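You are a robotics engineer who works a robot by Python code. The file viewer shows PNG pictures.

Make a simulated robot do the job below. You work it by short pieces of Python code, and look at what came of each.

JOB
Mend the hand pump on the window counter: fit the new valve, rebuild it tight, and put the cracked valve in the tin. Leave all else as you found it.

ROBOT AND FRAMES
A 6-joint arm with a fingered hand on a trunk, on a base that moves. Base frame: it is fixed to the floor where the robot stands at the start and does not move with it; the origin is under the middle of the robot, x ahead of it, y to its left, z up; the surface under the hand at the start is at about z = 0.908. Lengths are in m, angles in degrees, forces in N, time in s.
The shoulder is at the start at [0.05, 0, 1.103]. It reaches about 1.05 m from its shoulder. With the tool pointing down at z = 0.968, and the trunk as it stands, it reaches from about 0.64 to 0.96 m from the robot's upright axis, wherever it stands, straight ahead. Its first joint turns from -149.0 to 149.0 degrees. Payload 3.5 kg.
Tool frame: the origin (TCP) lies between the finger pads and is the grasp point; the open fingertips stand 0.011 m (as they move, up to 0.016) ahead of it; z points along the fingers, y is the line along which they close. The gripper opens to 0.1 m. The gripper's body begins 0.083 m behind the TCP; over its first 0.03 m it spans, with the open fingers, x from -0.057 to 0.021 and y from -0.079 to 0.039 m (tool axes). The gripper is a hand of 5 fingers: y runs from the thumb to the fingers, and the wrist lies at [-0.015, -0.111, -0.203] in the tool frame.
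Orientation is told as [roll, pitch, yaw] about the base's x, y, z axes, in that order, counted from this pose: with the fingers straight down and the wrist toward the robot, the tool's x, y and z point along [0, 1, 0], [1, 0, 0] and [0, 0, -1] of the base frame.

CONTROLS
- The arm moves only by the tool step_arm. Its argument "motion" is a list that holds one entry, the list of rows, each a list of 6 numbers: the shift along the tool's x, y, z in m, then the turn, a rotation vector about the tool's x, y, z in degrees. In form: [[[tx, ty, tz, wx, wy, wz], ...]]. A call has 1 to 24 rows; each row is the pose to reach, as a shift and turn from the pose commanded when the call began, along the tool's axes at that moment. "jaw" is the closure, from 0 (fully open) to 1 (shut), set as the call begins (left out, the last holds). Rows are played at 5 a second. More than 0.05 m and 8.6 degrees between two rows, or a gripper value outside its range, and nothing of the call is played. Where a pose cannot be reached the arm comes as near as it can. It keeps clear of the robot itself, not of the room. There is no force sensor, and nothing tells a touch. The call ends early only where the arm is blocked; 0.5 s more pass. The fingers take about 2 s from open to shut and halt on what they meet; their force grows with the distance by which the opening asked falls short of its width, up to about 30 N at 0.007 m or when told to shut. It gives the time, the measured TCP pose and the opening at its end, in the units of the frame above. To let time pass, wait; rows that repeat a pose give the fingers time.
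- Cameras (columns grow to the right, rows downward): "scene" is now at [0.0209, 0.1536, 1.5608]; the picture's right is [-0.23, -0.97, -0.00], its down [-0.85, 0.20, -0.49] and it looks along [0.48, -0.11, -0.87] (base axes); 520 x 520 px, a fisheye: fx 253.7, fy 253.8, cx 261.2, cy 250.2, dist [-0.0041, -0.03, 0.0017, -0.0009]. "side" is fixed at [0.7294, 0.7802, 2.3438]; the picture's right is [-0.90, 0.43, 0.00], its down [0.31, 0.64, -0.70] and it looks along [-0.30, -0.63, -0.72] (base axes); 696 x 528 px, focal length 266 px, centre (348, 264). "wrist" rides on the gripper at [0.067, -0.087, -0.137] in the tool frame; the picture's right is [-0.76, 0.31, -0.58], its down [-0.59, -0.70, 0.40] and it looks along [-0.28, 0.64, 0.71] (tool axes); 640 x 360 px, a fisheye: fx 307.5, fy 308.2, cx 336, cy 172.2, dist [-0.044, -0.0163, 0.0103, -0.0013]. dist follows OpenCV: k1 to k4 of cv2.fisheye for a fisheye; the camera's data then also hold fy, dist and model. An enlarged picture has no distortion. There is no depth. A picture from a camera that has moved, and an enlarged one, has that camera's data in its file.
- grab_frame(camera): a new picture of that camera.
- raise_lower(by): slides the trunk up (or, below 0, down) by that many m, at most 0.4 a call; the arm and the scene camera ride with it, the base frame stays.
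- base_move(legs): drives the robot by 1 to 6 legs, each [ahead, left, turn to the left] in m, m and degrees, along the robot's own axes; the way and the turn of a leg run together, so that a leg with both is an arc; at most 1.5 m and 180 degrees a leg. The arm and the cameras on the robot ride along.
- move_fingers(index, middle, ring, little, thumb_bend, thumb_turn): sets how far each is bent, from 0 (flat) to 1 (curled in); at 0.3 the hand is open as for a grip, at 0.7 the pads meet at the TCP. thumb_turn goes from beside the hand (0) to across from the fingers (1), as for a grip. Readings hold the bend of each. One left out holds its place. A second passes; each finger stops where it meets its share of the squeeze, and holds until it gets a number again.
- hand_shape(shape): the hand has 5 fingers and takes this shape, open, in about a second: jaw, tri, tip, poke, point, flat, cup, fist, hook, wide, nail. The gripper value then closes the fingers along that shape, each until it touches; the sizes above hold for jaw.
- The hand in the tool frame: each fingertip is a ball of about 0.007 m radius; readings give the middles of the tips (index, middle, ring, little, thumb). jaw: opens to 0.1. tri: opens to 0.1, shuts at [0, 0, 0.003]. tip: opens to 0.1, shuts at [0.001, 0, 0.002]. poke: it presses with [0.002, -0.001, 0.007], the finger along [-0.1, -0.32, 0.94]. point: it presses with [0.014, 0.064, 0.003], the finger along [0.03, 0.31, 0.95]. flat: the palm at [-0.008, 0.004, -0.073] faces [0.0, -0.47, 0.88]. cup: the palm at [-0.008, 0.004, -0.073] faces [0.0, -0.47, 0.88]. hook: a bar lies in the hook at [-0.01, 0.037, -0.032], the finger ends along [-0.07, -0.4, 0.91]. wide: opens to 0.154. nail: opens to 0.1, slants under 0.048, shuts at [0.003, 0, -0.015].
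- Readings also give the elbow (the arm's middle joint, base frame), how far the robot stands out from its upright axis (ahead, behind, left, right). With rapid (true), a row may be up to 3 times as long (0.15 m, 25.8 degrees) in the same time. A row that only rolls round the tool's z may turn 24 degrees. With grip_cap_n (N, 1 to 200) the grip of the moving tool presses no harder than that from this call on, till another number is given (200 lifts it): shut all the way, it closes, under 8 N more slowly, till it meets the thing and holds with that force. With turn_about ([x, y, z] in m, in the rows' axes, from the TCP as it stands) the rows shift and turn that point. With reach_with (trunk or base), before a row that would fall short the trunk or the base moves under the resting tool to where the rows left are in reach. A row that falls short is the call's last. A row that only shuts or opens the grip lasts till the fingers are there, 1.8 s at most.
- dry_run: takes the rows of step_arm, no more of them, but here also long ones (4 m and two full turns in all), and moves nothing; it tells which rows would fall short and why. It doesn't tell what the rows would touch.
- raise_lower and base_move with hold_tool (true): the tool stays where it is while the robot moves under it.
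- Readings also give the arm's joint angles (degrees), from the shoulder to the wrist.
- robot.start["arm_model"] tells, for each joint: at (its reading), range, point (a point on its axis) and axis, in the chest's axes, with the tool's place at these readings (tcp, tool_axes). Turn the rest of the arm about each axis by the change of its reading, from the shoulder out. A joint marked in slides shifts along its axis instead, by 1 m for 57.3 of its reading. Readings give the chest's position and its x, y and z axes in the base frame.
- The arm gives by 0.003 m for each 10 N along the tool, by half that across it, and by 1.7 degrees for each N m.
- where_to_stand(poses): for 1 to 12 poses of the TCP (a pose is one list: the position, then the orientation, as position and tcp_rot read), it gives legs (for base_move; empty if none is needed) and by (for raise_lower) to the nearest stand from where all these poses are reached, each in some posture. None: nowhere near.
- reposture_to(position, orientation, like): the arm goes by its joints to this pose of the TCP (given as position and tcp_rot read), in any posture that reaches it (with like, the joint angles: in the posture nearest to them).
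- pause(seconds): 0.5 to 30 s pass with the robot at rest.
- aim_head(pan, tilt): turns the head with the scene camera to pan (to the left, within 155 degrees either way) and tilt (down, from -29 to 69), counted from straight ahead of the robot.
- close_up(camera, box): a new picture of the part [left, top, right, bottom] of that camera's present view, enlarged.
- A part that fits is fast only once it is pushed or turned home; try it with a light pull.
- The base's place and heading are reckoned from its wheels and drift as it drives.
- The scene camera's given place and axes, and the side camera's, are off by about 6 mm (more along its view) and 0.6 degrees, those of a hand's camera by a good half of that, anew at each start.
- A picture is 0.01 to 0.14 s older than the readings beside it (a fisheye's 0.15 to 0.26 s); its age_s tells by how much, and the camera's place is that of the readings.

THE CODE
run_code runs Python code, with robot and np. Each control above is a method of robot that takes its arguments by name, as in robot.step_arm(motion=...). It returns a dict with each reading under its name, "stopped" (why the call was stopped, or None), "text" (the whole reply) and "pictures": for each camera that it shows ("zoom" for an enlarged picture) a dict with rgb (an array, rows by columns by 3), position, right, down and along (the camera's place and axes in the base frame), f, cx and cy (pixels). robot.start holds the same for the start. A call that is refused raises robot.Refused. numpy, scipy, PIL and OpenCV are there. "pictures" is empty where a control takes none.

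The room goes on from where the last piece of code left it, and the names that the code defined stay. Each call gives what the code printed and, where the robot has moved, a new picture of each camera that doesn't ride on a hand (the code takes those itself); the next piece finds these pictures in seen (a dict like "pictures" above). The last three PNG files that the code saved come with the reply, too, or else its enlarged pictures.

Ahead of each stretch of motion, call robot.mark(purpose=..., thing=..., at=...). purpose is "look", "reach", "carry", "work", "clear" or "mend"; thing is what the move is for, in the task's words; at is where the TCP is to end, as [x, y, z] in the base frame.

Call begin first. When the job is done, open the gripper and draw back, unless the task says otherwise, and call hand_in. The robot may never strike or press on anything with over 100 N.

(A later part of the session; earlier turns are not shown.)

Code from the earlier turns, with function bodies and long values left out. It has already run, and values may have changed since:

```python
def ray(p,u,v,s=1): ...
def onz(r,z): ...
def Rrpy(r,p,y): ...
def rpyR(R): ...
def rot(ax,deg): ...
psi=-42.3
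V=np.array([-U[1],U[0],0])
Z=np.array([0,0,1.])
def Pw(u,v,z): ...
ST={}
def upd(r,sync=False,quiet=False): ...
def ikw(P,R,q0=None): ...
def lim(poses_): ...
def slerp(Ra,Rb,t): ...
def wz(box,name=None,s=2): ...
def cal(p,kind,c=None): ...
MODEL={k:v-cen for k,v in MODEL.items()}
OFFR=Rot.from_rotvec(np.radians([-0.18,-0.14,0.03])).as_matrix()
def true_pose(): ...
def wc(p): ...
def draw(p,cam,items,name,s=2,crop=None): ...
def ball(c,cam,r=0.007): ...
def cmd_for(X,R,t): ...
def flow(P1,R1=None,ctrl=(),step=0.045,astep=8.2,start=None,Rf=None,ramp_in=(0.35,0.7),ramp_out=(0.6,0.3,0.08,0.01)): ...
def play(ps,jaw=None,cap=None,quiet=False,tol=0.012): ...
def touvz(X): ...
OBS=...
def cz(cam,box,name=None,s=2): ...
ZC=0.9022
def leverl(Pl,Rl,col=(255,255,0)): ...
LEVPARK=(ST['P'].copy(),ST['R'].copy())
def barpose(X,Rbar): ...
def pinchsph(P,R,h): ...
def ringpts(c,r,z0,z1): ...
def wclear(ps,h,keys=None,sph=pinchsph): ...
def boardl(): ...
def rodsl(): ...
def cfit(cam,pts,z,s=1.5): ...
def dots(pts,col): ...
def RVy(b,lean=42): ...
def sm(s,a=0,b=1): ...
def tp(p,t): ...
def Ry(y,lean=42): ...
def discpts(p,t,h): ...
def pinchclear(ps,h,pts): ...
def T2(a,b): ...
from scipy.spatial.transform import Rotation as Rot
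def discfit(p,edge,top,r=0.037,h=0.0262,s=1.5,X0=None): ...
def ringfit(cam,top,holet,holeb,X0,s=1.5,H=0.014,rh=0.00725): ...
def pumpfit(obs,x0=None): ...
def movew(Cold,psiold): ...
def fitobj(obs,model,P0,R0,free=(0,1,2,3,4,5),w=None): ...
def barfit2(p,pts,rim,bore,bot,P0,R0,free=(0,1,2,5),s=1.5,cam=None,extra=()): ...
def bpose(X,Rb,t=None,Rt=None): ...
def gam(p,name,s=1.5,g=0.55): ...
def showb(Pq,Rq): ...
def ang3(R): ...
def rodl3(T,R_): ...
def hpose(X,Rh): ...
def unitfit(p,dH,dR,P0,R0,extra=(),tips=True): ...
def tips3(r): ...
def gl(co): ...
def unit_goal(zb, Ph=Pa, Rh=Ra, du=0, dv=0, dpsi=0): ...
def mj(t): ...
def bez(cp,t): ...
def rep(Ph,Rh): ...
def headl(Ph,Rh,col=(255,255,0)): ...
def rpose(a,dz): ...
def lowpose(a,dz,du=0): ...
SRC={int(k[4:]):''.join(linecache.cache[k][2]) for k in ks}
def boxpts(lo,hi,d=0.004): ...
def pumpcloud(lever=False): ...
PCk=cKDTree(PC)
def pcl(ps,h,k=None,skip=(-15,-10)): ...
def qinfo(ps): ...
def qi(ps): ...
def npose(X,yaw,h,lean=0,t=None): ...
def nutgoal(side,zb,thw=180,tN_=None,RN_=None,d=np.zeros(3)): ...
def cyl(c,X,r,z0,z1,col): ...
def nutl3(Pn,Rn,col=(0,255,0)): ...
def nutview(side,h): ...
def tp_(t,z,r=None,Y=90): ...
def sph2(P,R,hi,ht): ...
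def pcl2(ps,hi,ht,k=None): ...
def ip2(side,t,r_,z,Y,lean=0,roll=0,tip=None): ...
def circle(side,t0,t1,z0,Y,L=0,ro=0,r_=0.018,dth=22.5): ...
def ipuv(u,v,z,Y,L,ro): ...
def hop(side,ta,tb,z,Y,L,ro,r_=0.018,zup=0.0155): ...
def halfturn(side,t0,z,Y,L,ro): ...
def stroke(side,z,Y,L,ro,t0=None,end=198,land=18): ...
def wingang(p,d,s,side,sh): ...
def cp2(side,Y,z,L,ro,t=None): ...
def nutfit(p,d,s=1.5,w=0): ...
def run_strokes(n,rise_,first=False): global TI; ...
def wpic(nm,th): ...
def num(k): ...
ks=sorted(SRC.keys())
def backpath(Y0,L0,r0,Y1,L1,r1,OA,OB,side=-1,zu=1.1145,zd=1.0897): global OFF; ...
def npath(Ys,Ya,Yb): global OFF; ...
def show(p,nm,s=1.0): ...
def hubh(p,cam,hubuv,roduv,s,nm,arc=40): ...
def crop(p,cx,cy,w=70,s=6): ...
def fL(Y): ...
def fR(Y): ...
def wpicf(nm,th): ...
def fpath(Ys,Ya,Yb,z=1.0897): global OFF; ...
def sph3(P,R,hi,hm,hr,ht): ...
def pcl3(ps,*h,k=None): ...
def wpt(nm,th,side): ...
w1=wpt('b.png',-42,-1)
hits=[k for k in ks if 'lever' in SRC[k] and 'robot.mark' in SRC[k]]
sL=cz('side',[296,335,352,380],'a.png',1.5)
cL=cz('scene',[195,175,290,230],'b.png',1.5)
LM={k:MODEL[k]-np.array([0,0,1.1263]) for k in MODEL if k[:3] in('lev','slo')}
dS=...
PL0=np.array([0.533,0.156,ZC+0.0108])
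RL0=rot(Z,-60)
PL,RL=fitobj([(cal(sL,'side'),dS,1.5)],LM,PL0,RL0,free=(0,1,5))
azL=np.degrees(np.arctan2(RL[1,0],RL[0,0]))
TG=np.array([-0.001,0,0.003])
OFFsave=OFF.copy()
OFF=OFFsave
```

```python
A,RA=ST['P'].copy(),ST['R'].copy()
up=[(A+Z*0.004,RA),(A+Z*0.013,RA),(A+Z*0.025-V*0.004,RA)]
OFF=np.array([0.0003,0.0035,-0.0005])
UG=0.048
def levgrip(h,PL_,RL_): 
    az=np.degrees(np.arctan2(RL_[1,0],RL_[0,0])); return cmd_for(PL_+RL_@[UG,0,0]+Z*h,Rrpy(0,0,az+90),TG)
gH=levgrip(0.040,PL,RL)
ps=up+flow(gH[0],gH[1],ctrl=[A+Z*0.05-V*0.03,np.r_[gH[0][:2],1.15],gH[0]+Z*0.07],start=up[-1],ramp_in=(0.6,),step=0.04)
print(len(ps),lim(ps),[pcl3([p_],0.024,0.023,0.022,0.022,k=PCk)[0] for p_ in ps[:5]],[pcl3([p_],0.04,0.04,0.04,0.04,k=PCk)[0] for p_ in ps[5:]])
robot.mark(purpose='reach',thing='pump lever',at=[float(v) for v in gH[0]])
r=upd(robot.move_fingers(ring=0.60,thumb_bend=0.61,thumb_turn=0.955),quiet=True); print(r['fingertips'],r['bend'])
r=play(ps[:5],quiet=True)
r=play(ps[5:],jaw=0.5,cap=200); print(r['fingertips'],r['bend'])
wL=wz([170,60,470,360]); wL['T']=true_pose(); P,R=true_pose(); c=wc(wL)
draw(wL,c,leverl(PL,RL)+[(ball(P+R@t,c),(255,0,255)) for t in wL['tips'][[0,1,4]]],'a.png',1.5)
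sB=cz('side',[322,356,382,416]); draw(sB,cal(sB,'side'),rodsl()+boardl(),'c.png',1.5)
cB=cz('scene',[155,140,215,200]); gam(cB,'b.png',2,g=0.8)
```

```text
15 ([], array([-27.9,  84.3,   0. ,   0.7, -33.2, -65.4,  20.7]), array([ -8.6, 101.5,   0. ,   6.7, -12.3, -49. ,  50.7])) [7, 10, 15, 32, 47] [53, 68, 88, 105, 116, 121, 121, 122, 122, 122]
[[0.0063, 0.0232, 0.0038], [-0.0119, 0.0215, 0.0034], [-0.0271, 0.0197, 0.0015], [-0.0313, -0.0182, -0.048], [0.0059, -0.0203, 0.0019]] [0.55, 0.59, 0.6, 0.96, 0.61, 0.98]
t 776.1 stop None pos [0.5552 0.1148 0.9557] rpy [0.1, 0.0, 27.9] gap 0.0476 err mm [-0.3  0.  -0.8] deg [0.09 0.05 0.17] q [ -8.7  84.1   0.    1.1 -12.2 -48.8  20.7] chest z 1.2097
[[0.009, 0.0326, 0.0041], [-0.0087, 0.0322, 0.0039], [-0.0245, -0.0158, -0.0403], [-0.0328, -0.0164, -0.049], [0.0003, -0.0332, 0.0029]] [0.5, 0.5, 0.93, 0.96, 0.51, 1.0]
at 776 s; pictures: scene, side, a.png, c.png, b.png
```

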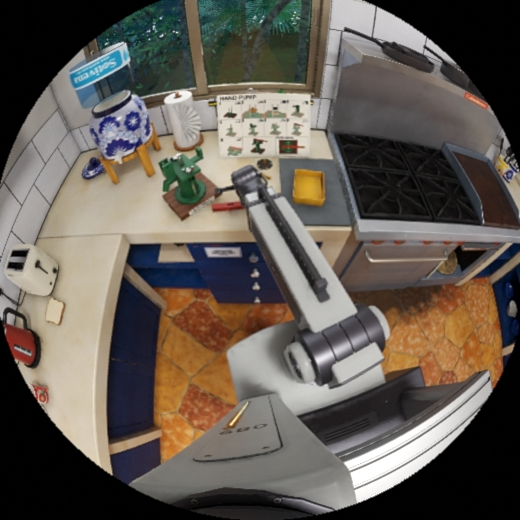

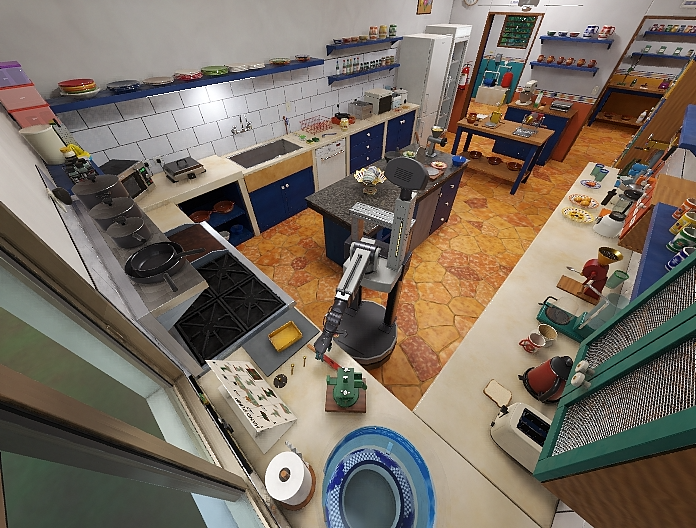

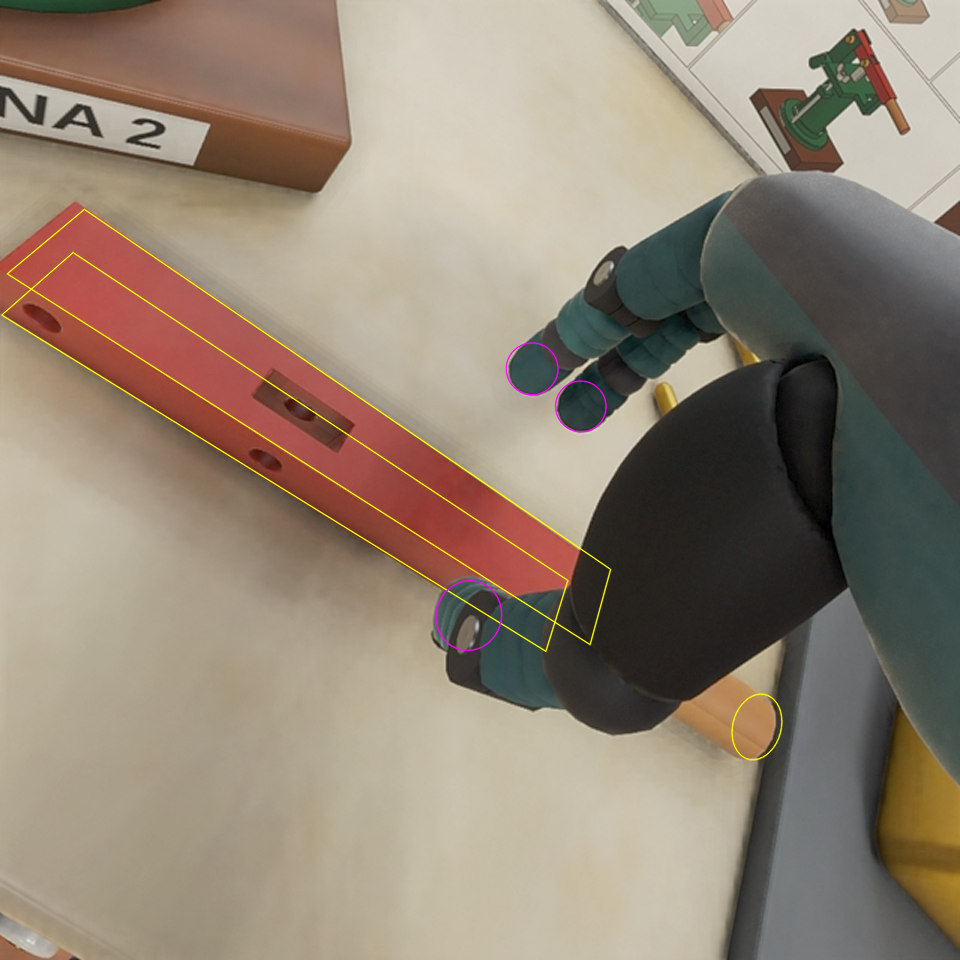

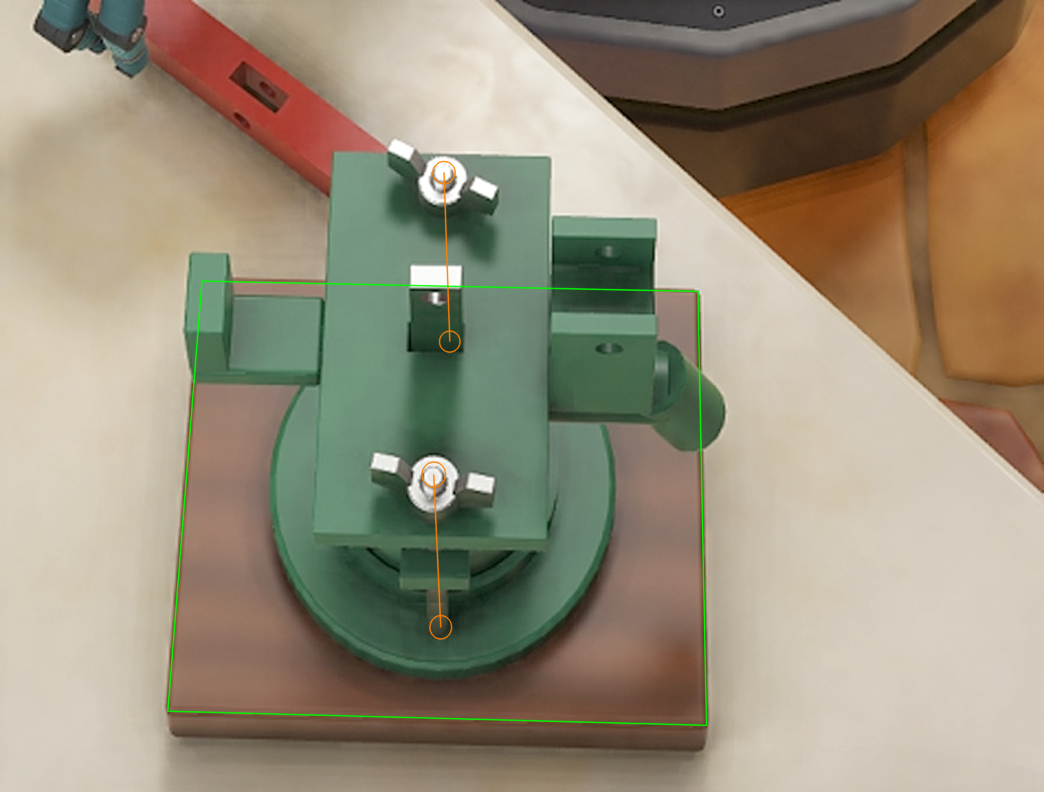

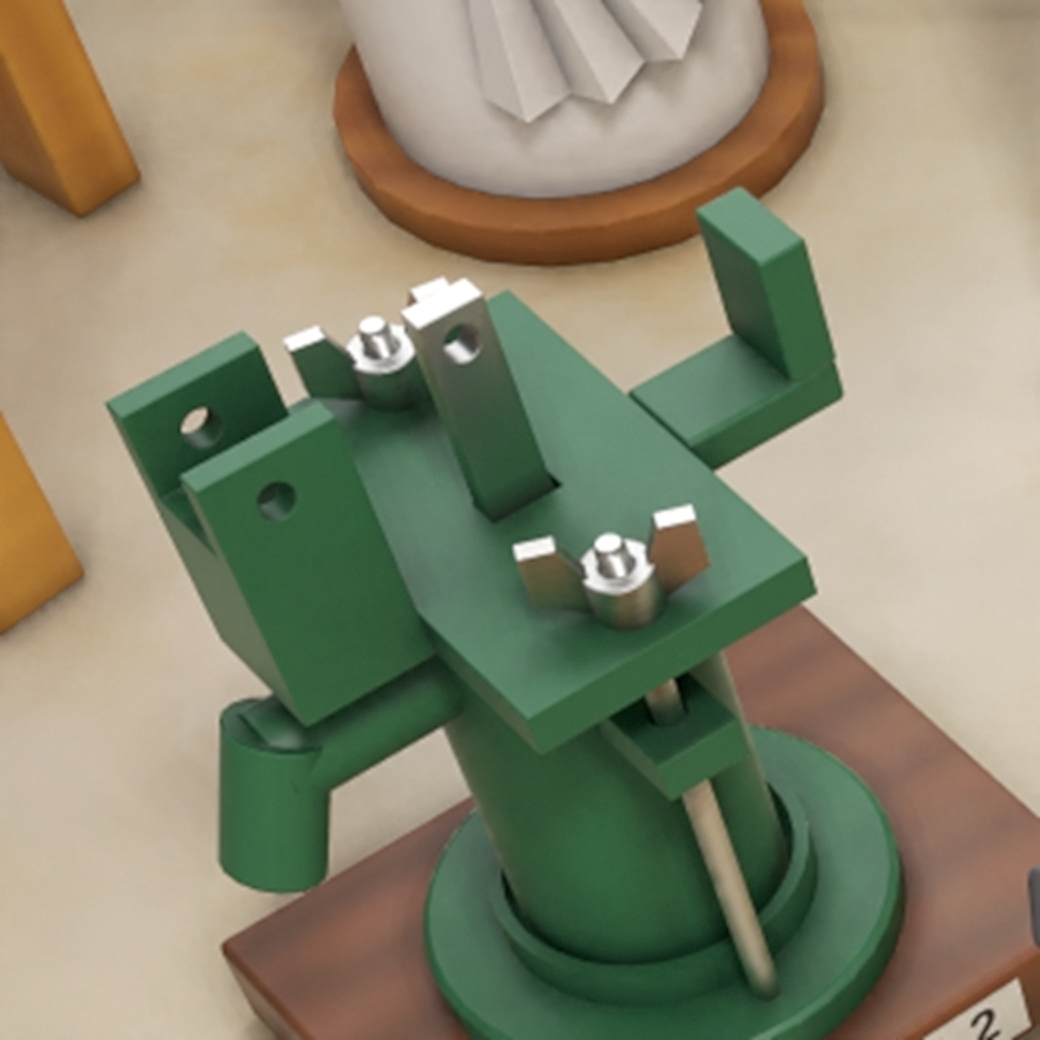

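```python
dW={'lev_pf':(77,202),'slot_pf':(274,368),'slot_pn':(252,397),'slot_hf':(354,426),'slot_hn':(339,452),'lh_pn':(42,318),'lh_rn':(265,459)}
PL2,RL2=fitobj([(wc(wL),dW,1.5)],LM,PL,RL,free=(0,1,2,5)); print(PL2,np.degrees(np.arctan2(RL2[1,0],RL2[0,0])))
PL3,RL3=fitobj([(wc(wL),dW,1.5)],LM,PL,RL,free=(0,1,5)); print(PL3,np.degrees(np.arctan2(RL3[1,0],RL3[0,0])))
draw(wL,wc(wL),leverl(PL3,RL3),'a.png',1.5)
# handle tip
print(onz(ray(wc(wL),757,727,1.5),0.913), PL3+RL3@[0.18,0,0])
```

```text
rms 1.03 max 1.9
[0.5329 0.1622 0.9125] -62.659796377873285
rms 1.06 max 1.7
[0.5327 0.1621 0.913 ] -62.68534272718282
[ 0.6179 -0.0001  0.913 ] [0.6153 0.0021 0.913 ]
at 776 s; pictures: a.png
```

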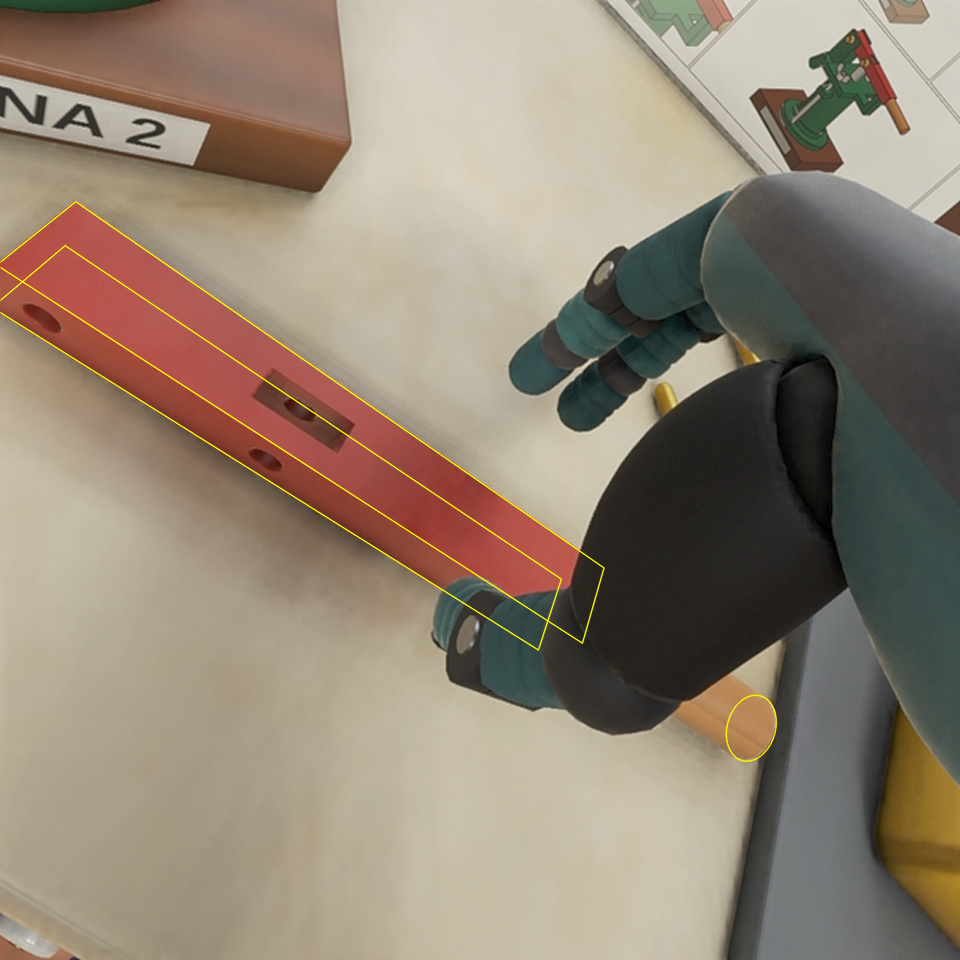

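```python
PL,RL=PL3,RL3; TG=np.array([0.0,0,0.0035])
g=levgrip(0.0003,PL,RL)
robot.mark(purpose='reach',thing='pump lever',at=[float(v) for v in g[0]])
r=play(flow(*g,step=0.012),jaw=0.56,quiet=True); print(r['fingertips'])
r=play([g]*6,jaw=1.0); print(r['fingertips'],r['bend'])
BOXL=[130,30,430,330]
wL0=wz(BOXL); wL0['T']=true_pose(); P,R=true_pose(); c=wc(wL0)
draw(wL0,c,leverl(PL,RL)+[(ball(P+R@t,c),(255,0,255)) for t in wL0['tips'][[0,1,4]]],'a.png',1.5)
print([np.round(RL.T@(P+R@t-PL)*1000,1) for t in wL0['tips'][[0,1,4]]])
```

```text
[[0.0081, 0.0286, 0.0042], [-0.0088, 0.0286, 0.0034], [-0.0245, -0.0158, -0.0403], [-0.0328, -0.0164, -0.049], [-0.0004, -0.0303, 0.0026]]
t 780.4 stop None pos [0.5559 0.1147 0.9155] rpy [0.1, 0.0, 27.8] gap 0.0139 err mm [ 1.5 -1.2 -1.8] deg [0.09 0.05 0.49] q [ -8.6  79.6   0.    1.4 -13.2 -44.4  22.1] chest z 1.2097
[[0.009, 0.0151, 0.0037], [-0.0054, 0.0163, 0.0041], [-0.023, -0.0204, -0.0533], [-0.0317, -0.0167, -0.0622], [0.0007, -0.0166, 0.0026]] [0.63, 0.63, 1.0, 1.0, 0.62, 1.0]
[array([39. , 15.1,  0.1]), array([53.4, 16.3, -0.3]), array([ 47.3, -16.6,   1.2])]
at 780 s; pictures: scene, side, a.png
```

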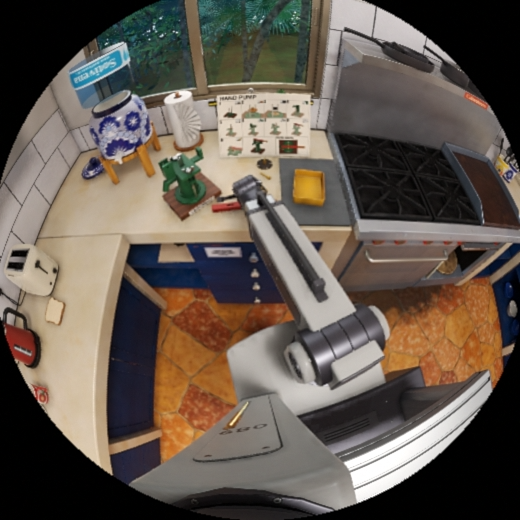

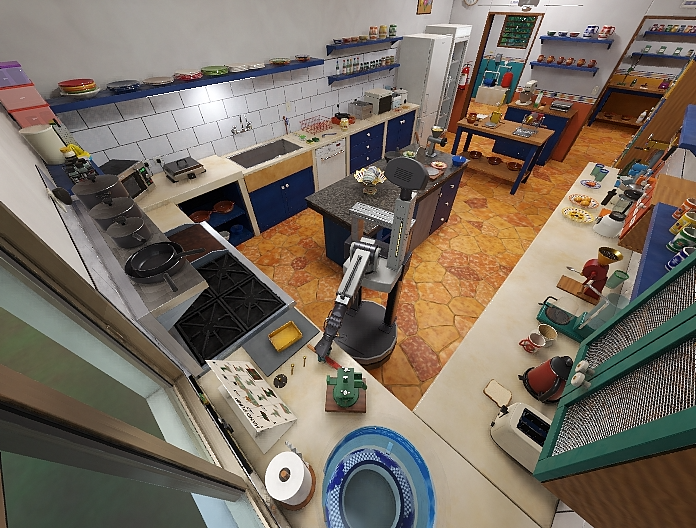

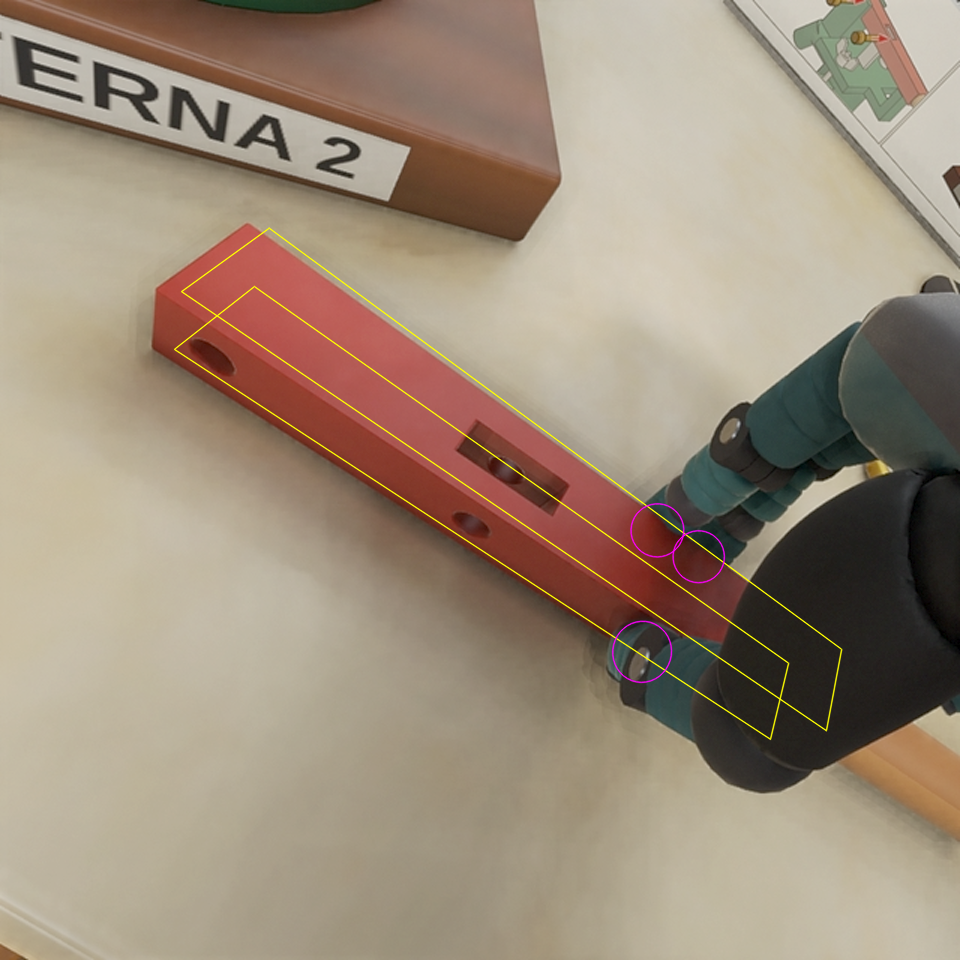

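```python
dW0={'lev_pf':(248,223),'lev_pn':(157,289),'levb_pn':(153,347),'slot_pf':(477,419),'slot_pn':(456,450),'slot_hf':(571,485),'slot_hn':(555,516),'lh_pn':(212,357),'lh_rn':(471,525)}
def levfit(w,d,P0_,R0_,free=(0,1,2,3,4,5),s=1.5):
    Pl,Rl=fitobj([(wc(w),d,s)],LM,P0_,R0_,free=free); P,R=w['T']
    t=R.T@(Pl-P); Rr=R.T@Rl; rv=Rot.from_matrix(np.diag([-1,1,-1.]).T@Rr).as_rotvec(degrees=True)
    print('lever in tool mm',(t*1000).round(1),'rot(u,v,z) deg',rv.round(2),'world',Pl.round(4)); return Pl,Rl,t,Rr
Pl,Rl,tL,RrL=levfit(wL0,dW0,PL,RL)
A,RA=ST['P'].copy(),ST['R'].copy()
robot.mark(purpose='carry',thing='pump lever',at=[float(v) for v in A+Z*0.015])
r=play([(A+Z*d,RA) for d in (0.002,0.006,0.011,0.014,0.015,0.015)]); print(r['fingertips'],r['bend'])
wL1=wz(BOXL); wL1['T']=true_pose(); P,R=true_pose(); c=wc(wL1)
draw(wL1,c,leverl(P+R@tL,R@RrL),'a.png',1.5)
```

```text
rms 0.82 max 2.0
lever in tool mm [50.5 -2.   2.1] rot(u,v,z) deg [ 0.38 -0.41  0.41] world [0.5296 0.1634 0.9145]
t 781.8 stop None pos [0.5555 0.1155 0.9314] rpy [0.0, -0.1, 27.5] gap 0.014 err mm [ 1.1 -0.4 -0.9] deg [ 0.05 -0.09  0.19] q [ -8.8  81.3   0.    1.3 -13.3 -46.2  22.1] chest z 1.2097
[[0.0094, 0.0159, 0.0045], [-0.0082, 0.0151, 0.0045], [-0.0231, -0.0196, -0.0547], [-0.0317, -0.0165, -0.0635], [0.0028, -0.0179, 0.0034]] [0.63, 0.64, 1.0, 1.0, 0.62, 1.0]
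at 782 s; pictures: scene, side, a.png
```

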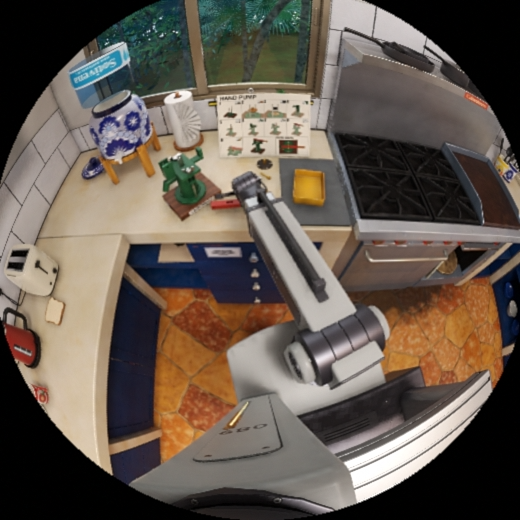

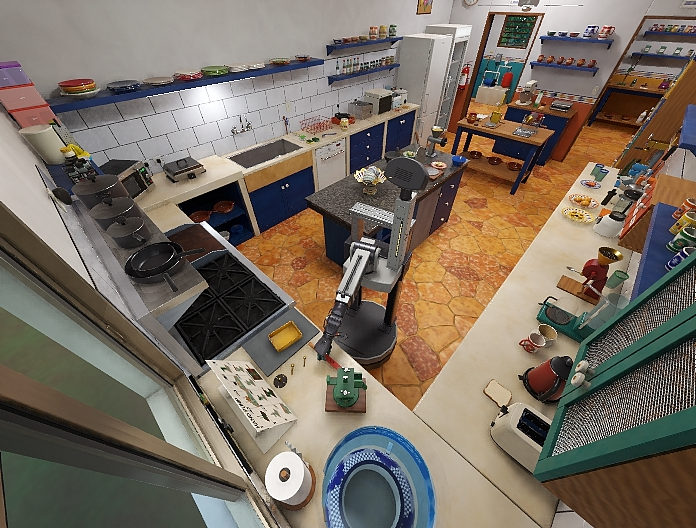

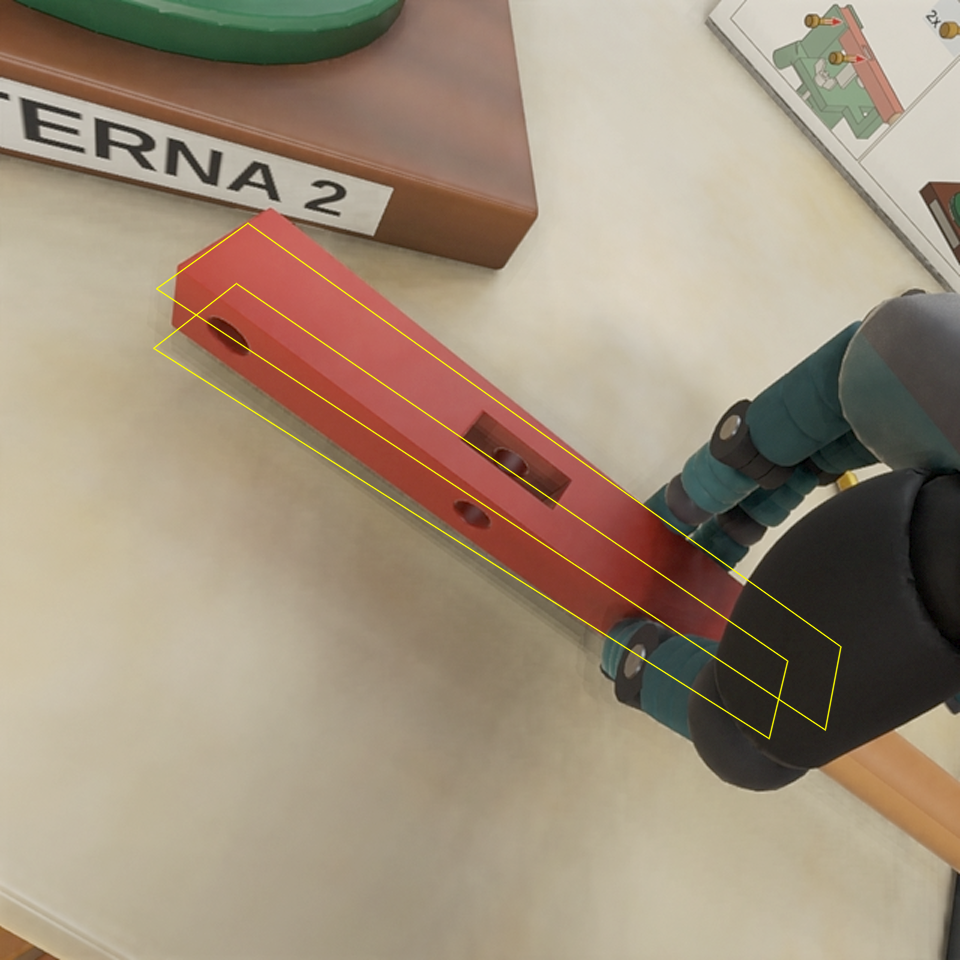

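```python
dW1={'lev_pf':(272,208),'lev_pn':(177,264),'levb_pn':(173,325),'slot_pf':(483,411),'slot_pn':(461,439),'slot_hf':(572,481),'slot_hn':(555,509),'lh_pn':(230,336),'lh_rn':(471,514)}
Pl,Rl,tL,RrL=levfit(wL1,dW1,Pl+Z*0.015,Rl)
print('ends z',(Pl+Rl@[-0.0715,0,-0.0108])[2]-ZC,(Pl+Rl@[0.18,0,-0.0105])[2]-ZC)
P,R=true_pose(); print([np.round(Rl.T@(P+R@t-Pl)*1000,1) for t in wL1['tips'][[0,1,4]]])
draw(wL1,wc(wL1),leverl(Pl,Rl),'a.png',1.5)
cL=cz('scene',[195,165,290,230]); draw(cL,cal(cL,'scene'),leverl(Pl,Rl),'b.png',1.5)
```

```text
rms 0.9 max 2.0
lever in tool mm [51.  -0.1  1.9] rot(u,v,z) deg [ 0.46 -0.44 -3.18] world [0.5312 0.1647 0.9297]
ends z 0.015926918148456704 0.019071112603762153
[array([40.6, 18.3, -3.1]), array([58.2, 18.5, -3.2]), array([ 49.1, -15.1,  -1.8])]
at 782 s; pictures: a.png, b.png
```

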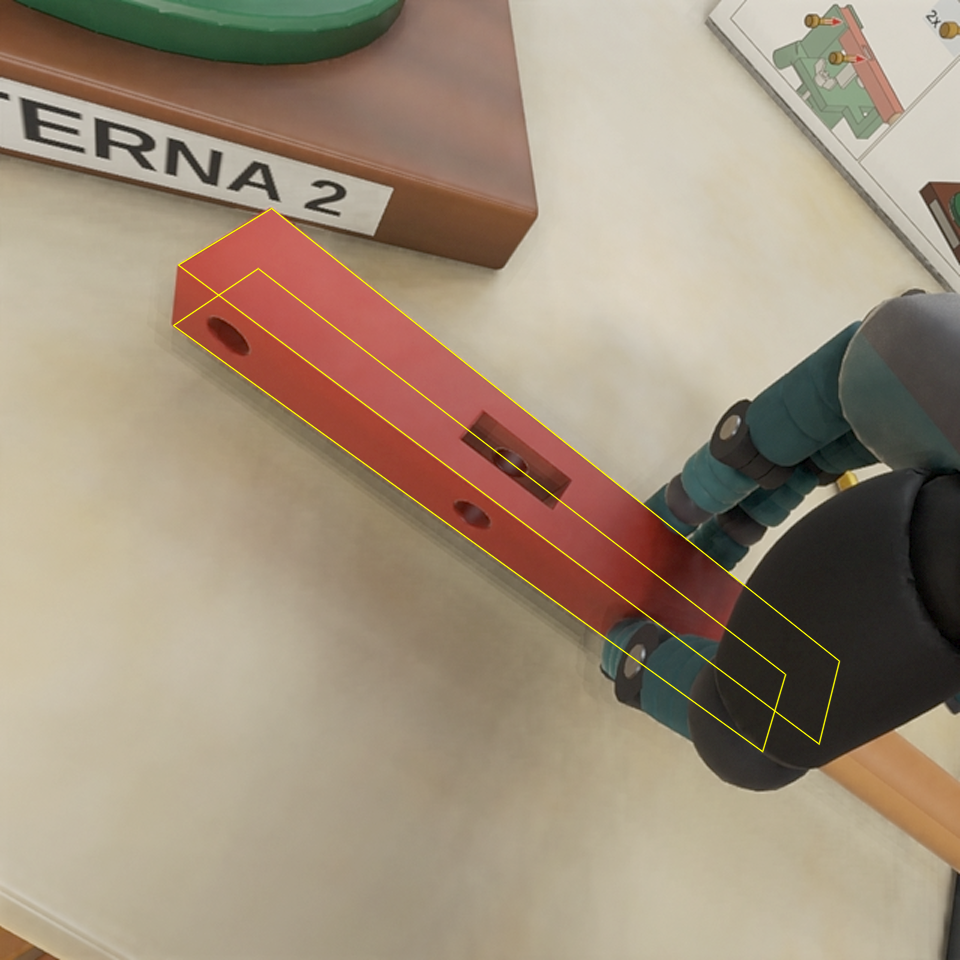

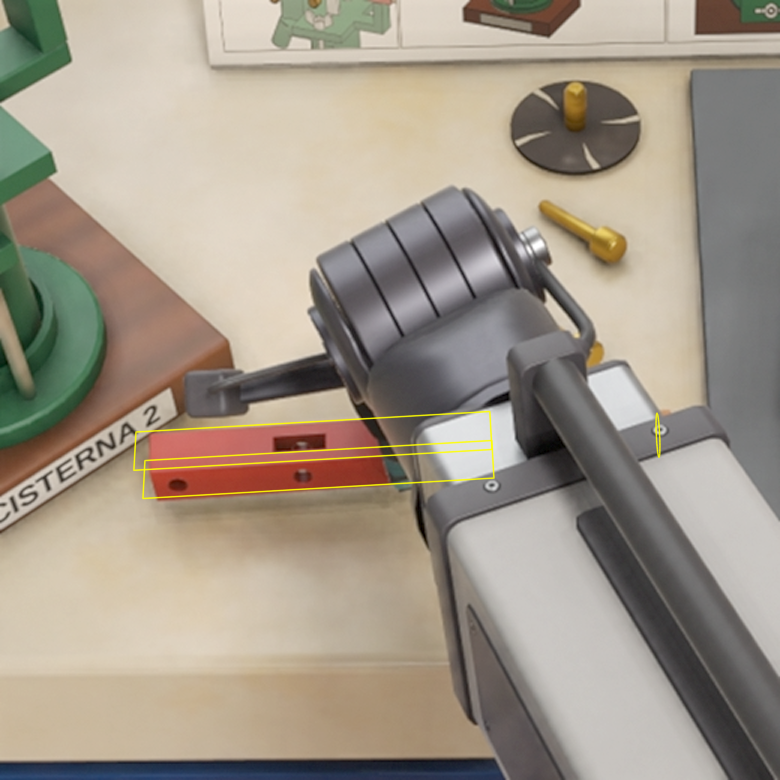

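```python
def lev_goal(Pd,Rd):
    R=Rd@RrL.T; return (Pd-R@tL-OFF,OFFR.T@R)
def levpts(P,R):
    return np.array([P+OFF+R@(tL+RrL@np.array([u,v,z])) for u in np.arange(-0.0715,0.182,0.006) for v in(-0.0117,0.0117) for z in(-0.0108,0.0107)])
A,RA=ST['P'].copy(),ST['R'].copy()
OFF=np.array([0.0006,0.0026,-0.001])
gH=lev_goal(Pw(0,0,1.1263+0.036),rot(Z,psi))
ps=flow(*gH,ctrl=[A+Z*0.12,A+Z*0.30,gH[0]+Z*0.05-V*0.06,gH[0]+Z*0.03],step=0.028,astep=5,ramp_in=(0.25,0.5,0.8),ramp_out=(0.75,0.5,0.3,0.15,0.05,0.01))
print(len(ps),lim(ps),[round(PCk.query(levpts(*p_))[0].min()*1000) for p_ in ps])
robot.mark(purpose='carry',thing='pump lever',at=[float(v) for v in gH[0]])
r=play(ps); print(r['fingertips'],r['bend'])
wL2=wz([130,60,430,360]); wL2['T']=true_pose(); P,R=true_pose(); c=wc(wL2)
draw(wL2,c,leverl(P+R@tL,R@RrL),'a.png',1.5)
gam(wL2,'b.png',2)
sB=cz('side',[306,356,376,416]); gam(sB,'c.png',1.5,g=0.9)
```

```text
21 ([], array([-14. ,  82.2,   0. ,   1. , -12.9, -71. , -18.7]), array([ -7.9, 107.7,   0. ,  12. ,  12. , -47. ,  21.7])) [139, 126, 106, 83, 62, 46, 42, 39, 49, 64, 58, 50, 46, 45, 40, 31, 23, 18, 15, 14, 14]
t 786.1 stop None pos [0.5785 0.3179 1.164 ] rpy [0.8, 0.6, 66.5] gap 0.0117 err mm [-0.3  0.8 -0.8] deg [-0.18  0.24  0.24] q [-13.5 103.3   0.   12.1  12.2 -68.9 -18.8] chest z 1.2097
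[[0.0107, 0.0138, 0.0041], [-0.0053, 0.0149, 0.0037], [-0.0231, -0.0196, -0.0547], [-0.0317, -0.0165, -0.0635], [0.0018, -0.0179, 0.0035]] [0.63, 0.63, 1.0, 1.0, 0.62, 1.0]
at 786 s; pictures: scene, side, a.png, b.png, c.png
```

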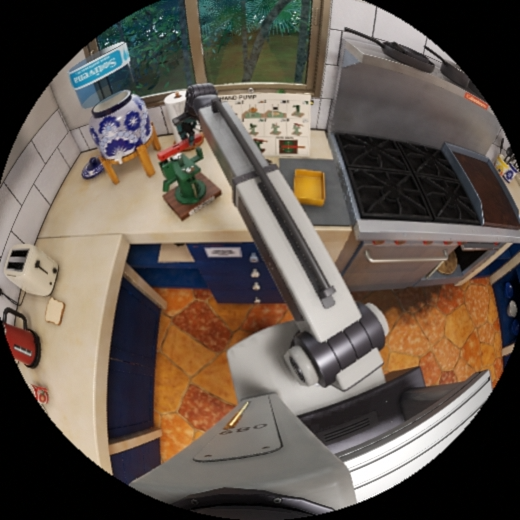

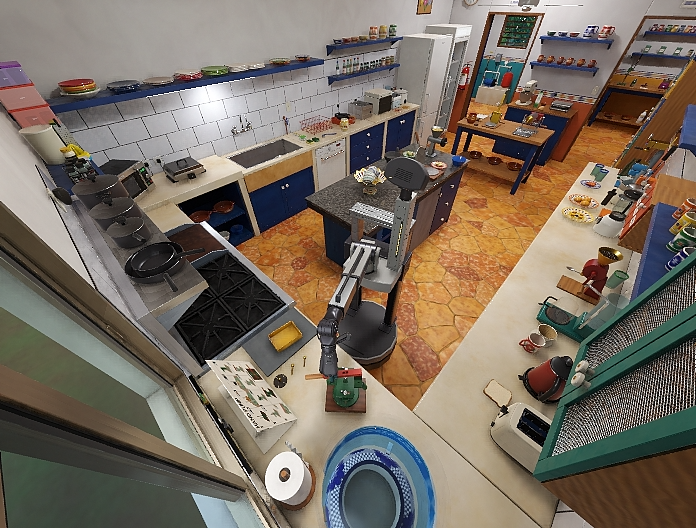

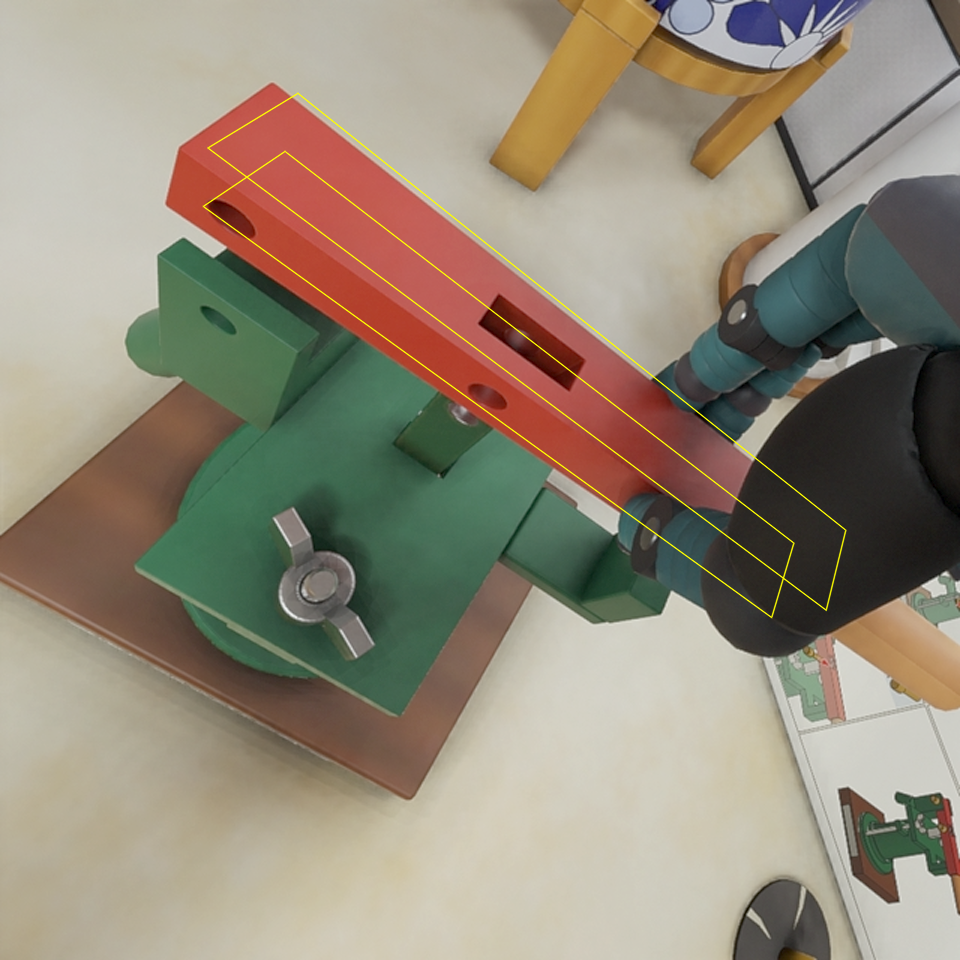

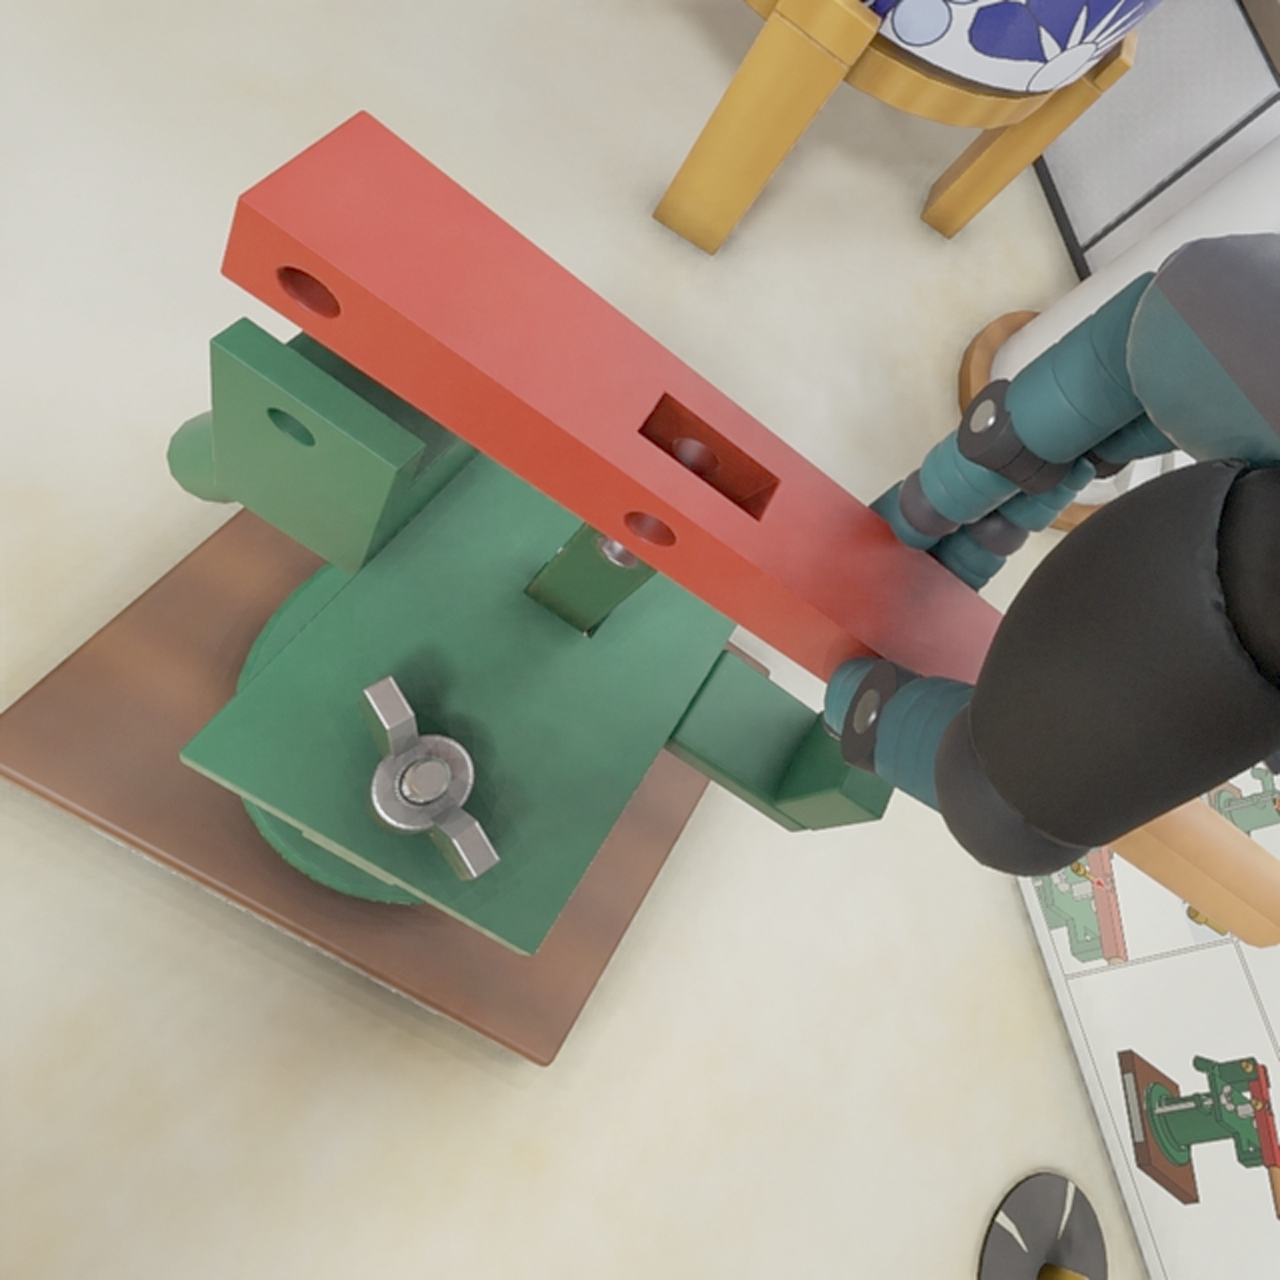

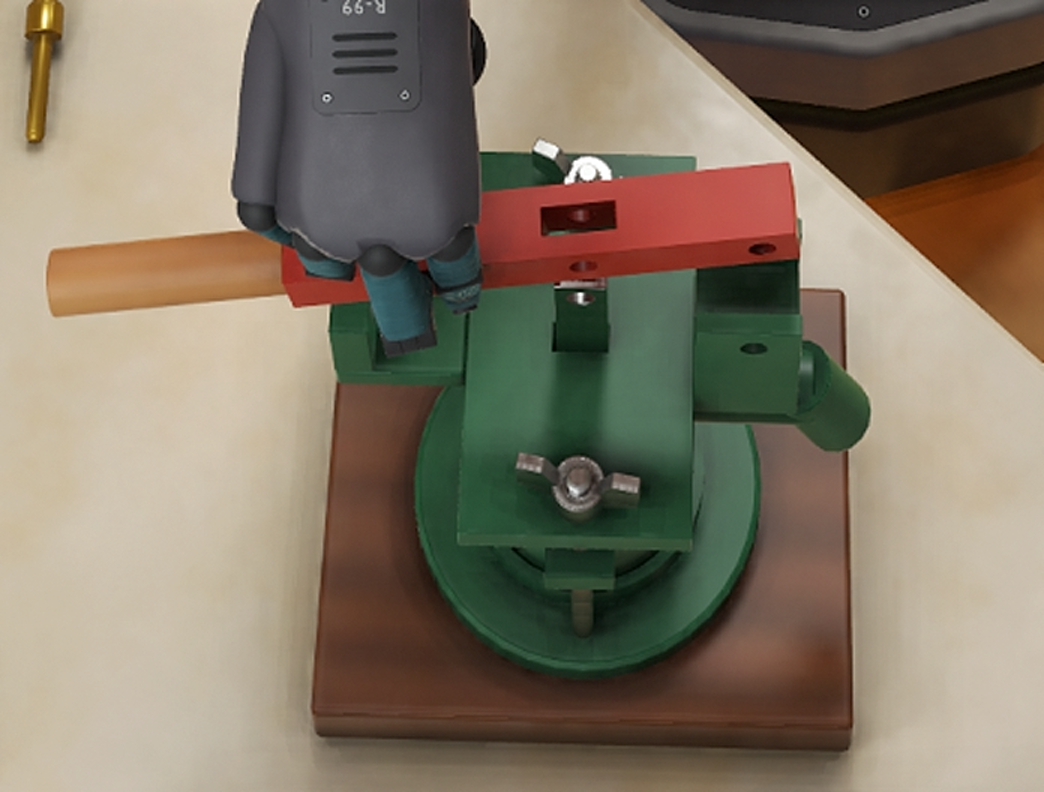

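```python
dW2={'lev_pf':(363,110),'lev_pn':(240,196),'levb_pn':(221,271),'slot_pf':(665,393),'slot_pn':(638,430),'slot_hf':(780,482),'slot_hn':(761,521),'lh_pn':(308,292),'lh_rn':(650,528)}
P,R=true_pose()
Pl,Rl,tL,RrL=levfit(wL2,dW2,P+R@tL,R@RrL,s=2)
FM={k:MODEL[k]-np.array([0,0,1.1263]) for k in MODEL if k[:2] in('fk','pl','ro')}
FM['fh_n']=np.array([-0.06,-0.0195,0]); FM['fh_f']=np.array([-0.06,0.0195,0])
print({k:(v*1000).round(1).tolist() for k,v in FM.items()})
dH={'fk_pn':(211,341),'fk_pni':(245,317),'fk_hn':(398,472),'fk_hni':(424,443),'pl_pn':(181,754),'pl_hn':(537,950),'fh_n':(291,427)}
def rel(Pl,Rl,Ph,Rh):
    f=lambda u:((Rh.T@(Pl+Rl@np.array([u,0,0])-Ph))*1000-[u*1000,0,0]).round(1)
    print('lever rel head: pivot',f(-0.06),'slot',f(0),'stop',f(0.082),'rot',Rot.from_matrix(Rh.T@Rl).as_rotvec(degrees=True).round(2))
for free in ((0,1,2,5),(0,1,2,3,4,5)):
    Ph,Rh=fitobj([(wc(wL2),dH,2)],FM,Pw(0,0,1.1263),rot(Z,psi),free=free); print((touvz(Ph)[0]*1000).round(1),Rot.from_matrix(rot(Z,psi).T@Rh).as_rotvec(degrees=True).round(2)); rel(Pl,Rl,Ph,Rh)
dS={'lev_pn':(790,163),'lev_pf':(797,219),'levb_pf':(798,258),'slot_hn':(541,206),'slot_pn':(614,200),'slot_hf':(542,236),'slot_pf':(617,229),'lh_pf':(762,248),'lh_rf':(583,267),'lev_hf':(283,279),'levb_hf':(294,307)}
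dSH={'pl_pn':(696,156),'pl_pf':(693,538),'pl_hf':(458,533),'fk_pf':(802,334),'fk_hf':(695,332),'fk_pfi':(801,315),'fk_hfi':(695,313),'fh_f':(753,348)}
cS=cal(sB,'side')
Ps,Rs=fitobj([(cS,dS,1.5)],LM,Pl,Rl,free=(0,1,5)); Phs,Rhs=fitobj([(cS,dSH,1.5)],FM,Pw(0,0,1.1263),rot(Z,psi),free=(0,1,5)); print((touvz(Phs)[0]*1000).round(1),Rot.from_matrix(rot(Z,psi).T@Rhs).as_rotvec(degrees=True).round(2)); rel(Ps,Rs,Phs,Rhs)
```

```text
rms 1.02 max 2.3
lever in tool mm [51.9 -3.4 -0.4] rot(u,v,z) deg [-0.47  5.37  1.26] world [0.5305 0.3375 1.1646]
{'pl_hf': [39.5, 65.4, -46.4], 'pl_hn': [39.5, -65.6, -46.5], 'pl_pf': [-39.4, 65.4, -46.5], 'pl_pn': [-39.0, -65.6, -46.6], 'rodf': [-0.1, 51.6, -28.0], 'rodn': [0.1, -51.6, -27.9], 'plb_hn': [39.5, -65.6, -57.8], 'plb_pn': [-39.3, -65.6, -57.8], 'fk_pn': [-74.8, -19.5, 11.7], 'fk_pni': [-74.8, -12.7, 11.7], 'fk_hn': [-39.9, -19.5, 11.7], 'fk_hni': [-39.9, -12.7, 11.7], 'fk_pf': [-74.8, 19.5, 11.7], 'fk_pfi': [-74.8, 12.7, 11.7], 'fk_hf': [-39.9, 19.5, 11.7], 'fk_hfi': [-39.9, 12.7, 11.7], 'rodf_foot': [0.0, 51.6, -183.8], 'rodn_foot': [0.0, -51.6, -183.8], 'fh_n': [-60.0, -19.5, 0.0], 'fh_f': [-60.0, 19.5, 0.0]}
rms 1.33 max 3.0
[   0.7    0.2 1124.2] [0.   0.   0.65]
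lever rel head: pivot [-1.  -7.4 46.5] slot [-1.4 -3.5 40.4] stop [-2.   1.8 32.1] rot [-1.05  5.81  3.77]
rms 1.16 max 2.1
[   1.    -0.4 1125.4] [0.75 0.28 0.51]
lever rel head: pivot [-1.6 -6.4 45.1] slot [-2.  -2.4 39.3] stop [-2.6  3.  31.2] rot [-1.81  5.56  3.87]
rms 3.22 max 14.2
rms 1.13 max 2.2
[   0.9   -0.4 1126.3] [0.   0.   0.08]
lever rel head: pivot [-0.8 -7.7 44.4] slot [-1.3 -3.1 38.3] stop [-1.9  3.1 29.9] rot [-1.08  5.8   4.42]
at 786 s; pictures: none, as the robot has not moved
```

```python
RH=rot(Z,psi+0.25); PH=Pl-RH@np.array([-0.0015,-0.0030,0.0396]); print(touvz(PH))
g=lev_goal(PH+Z*0.0275,RH); print(rpyR(g[1]),(g[0]-ST['P'])*1000)
A,RA=ST['P'].copy(),ST['R'].copy()
ps=[(A+(g[0]-A)*t,slerp(RA,g[1],t)) for t in (0.1,0.35,0.65,0.88,0.98,1,1)]
robot.mark(purpose='carry',thing='pump lever',at=[float(v) for v in g[0]])
r=play(ps); print(r['fingertips'],r['bend'])
wL3=wz([130,60,430,360]); wL3['T']=true_pose(); P,R=true_pose(); c=wc(wL3)
draw(wL3,c,leverl(P+R@tL,R@RrL),'a.png',1)
gam(wL3,'b.png',2)
sB=cz('side',[306,356,376,416]); gam(sB,'c.png',1.5,g=0.9)
```

```text
[[ 0.0007 -0.0003  1.125 ]]
[-5.1592 -0.623  62.0818] [ 1.0828 -1.4455 -6.7726]
t 787.7 stop None pos [0.5804 0.3169 1.1576] rpy [-5.0, -0.3, 62.5] gap 0.0122 err mm [ 0.5  1.2 -0.4] deg [-0.21  0.29  0.42] q [-15.6 102.8   0.   11.3   3.9 -65.3 -14.3] chest z 1.2097
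[[0.0061, 0.015, 0.0038], [-0.005, 0.0145, 0.0045], [-0.0231, -0.0196, -0.0547], [-0.0317, -0.0165, -0.0635], [0.004, -0.0185, 0.0027]] [0.64, 0.64, 1.0, 1.0, 0.62, 1.0]
at 788 s; pictures: scene, side, a.png, b.png, c.png
```

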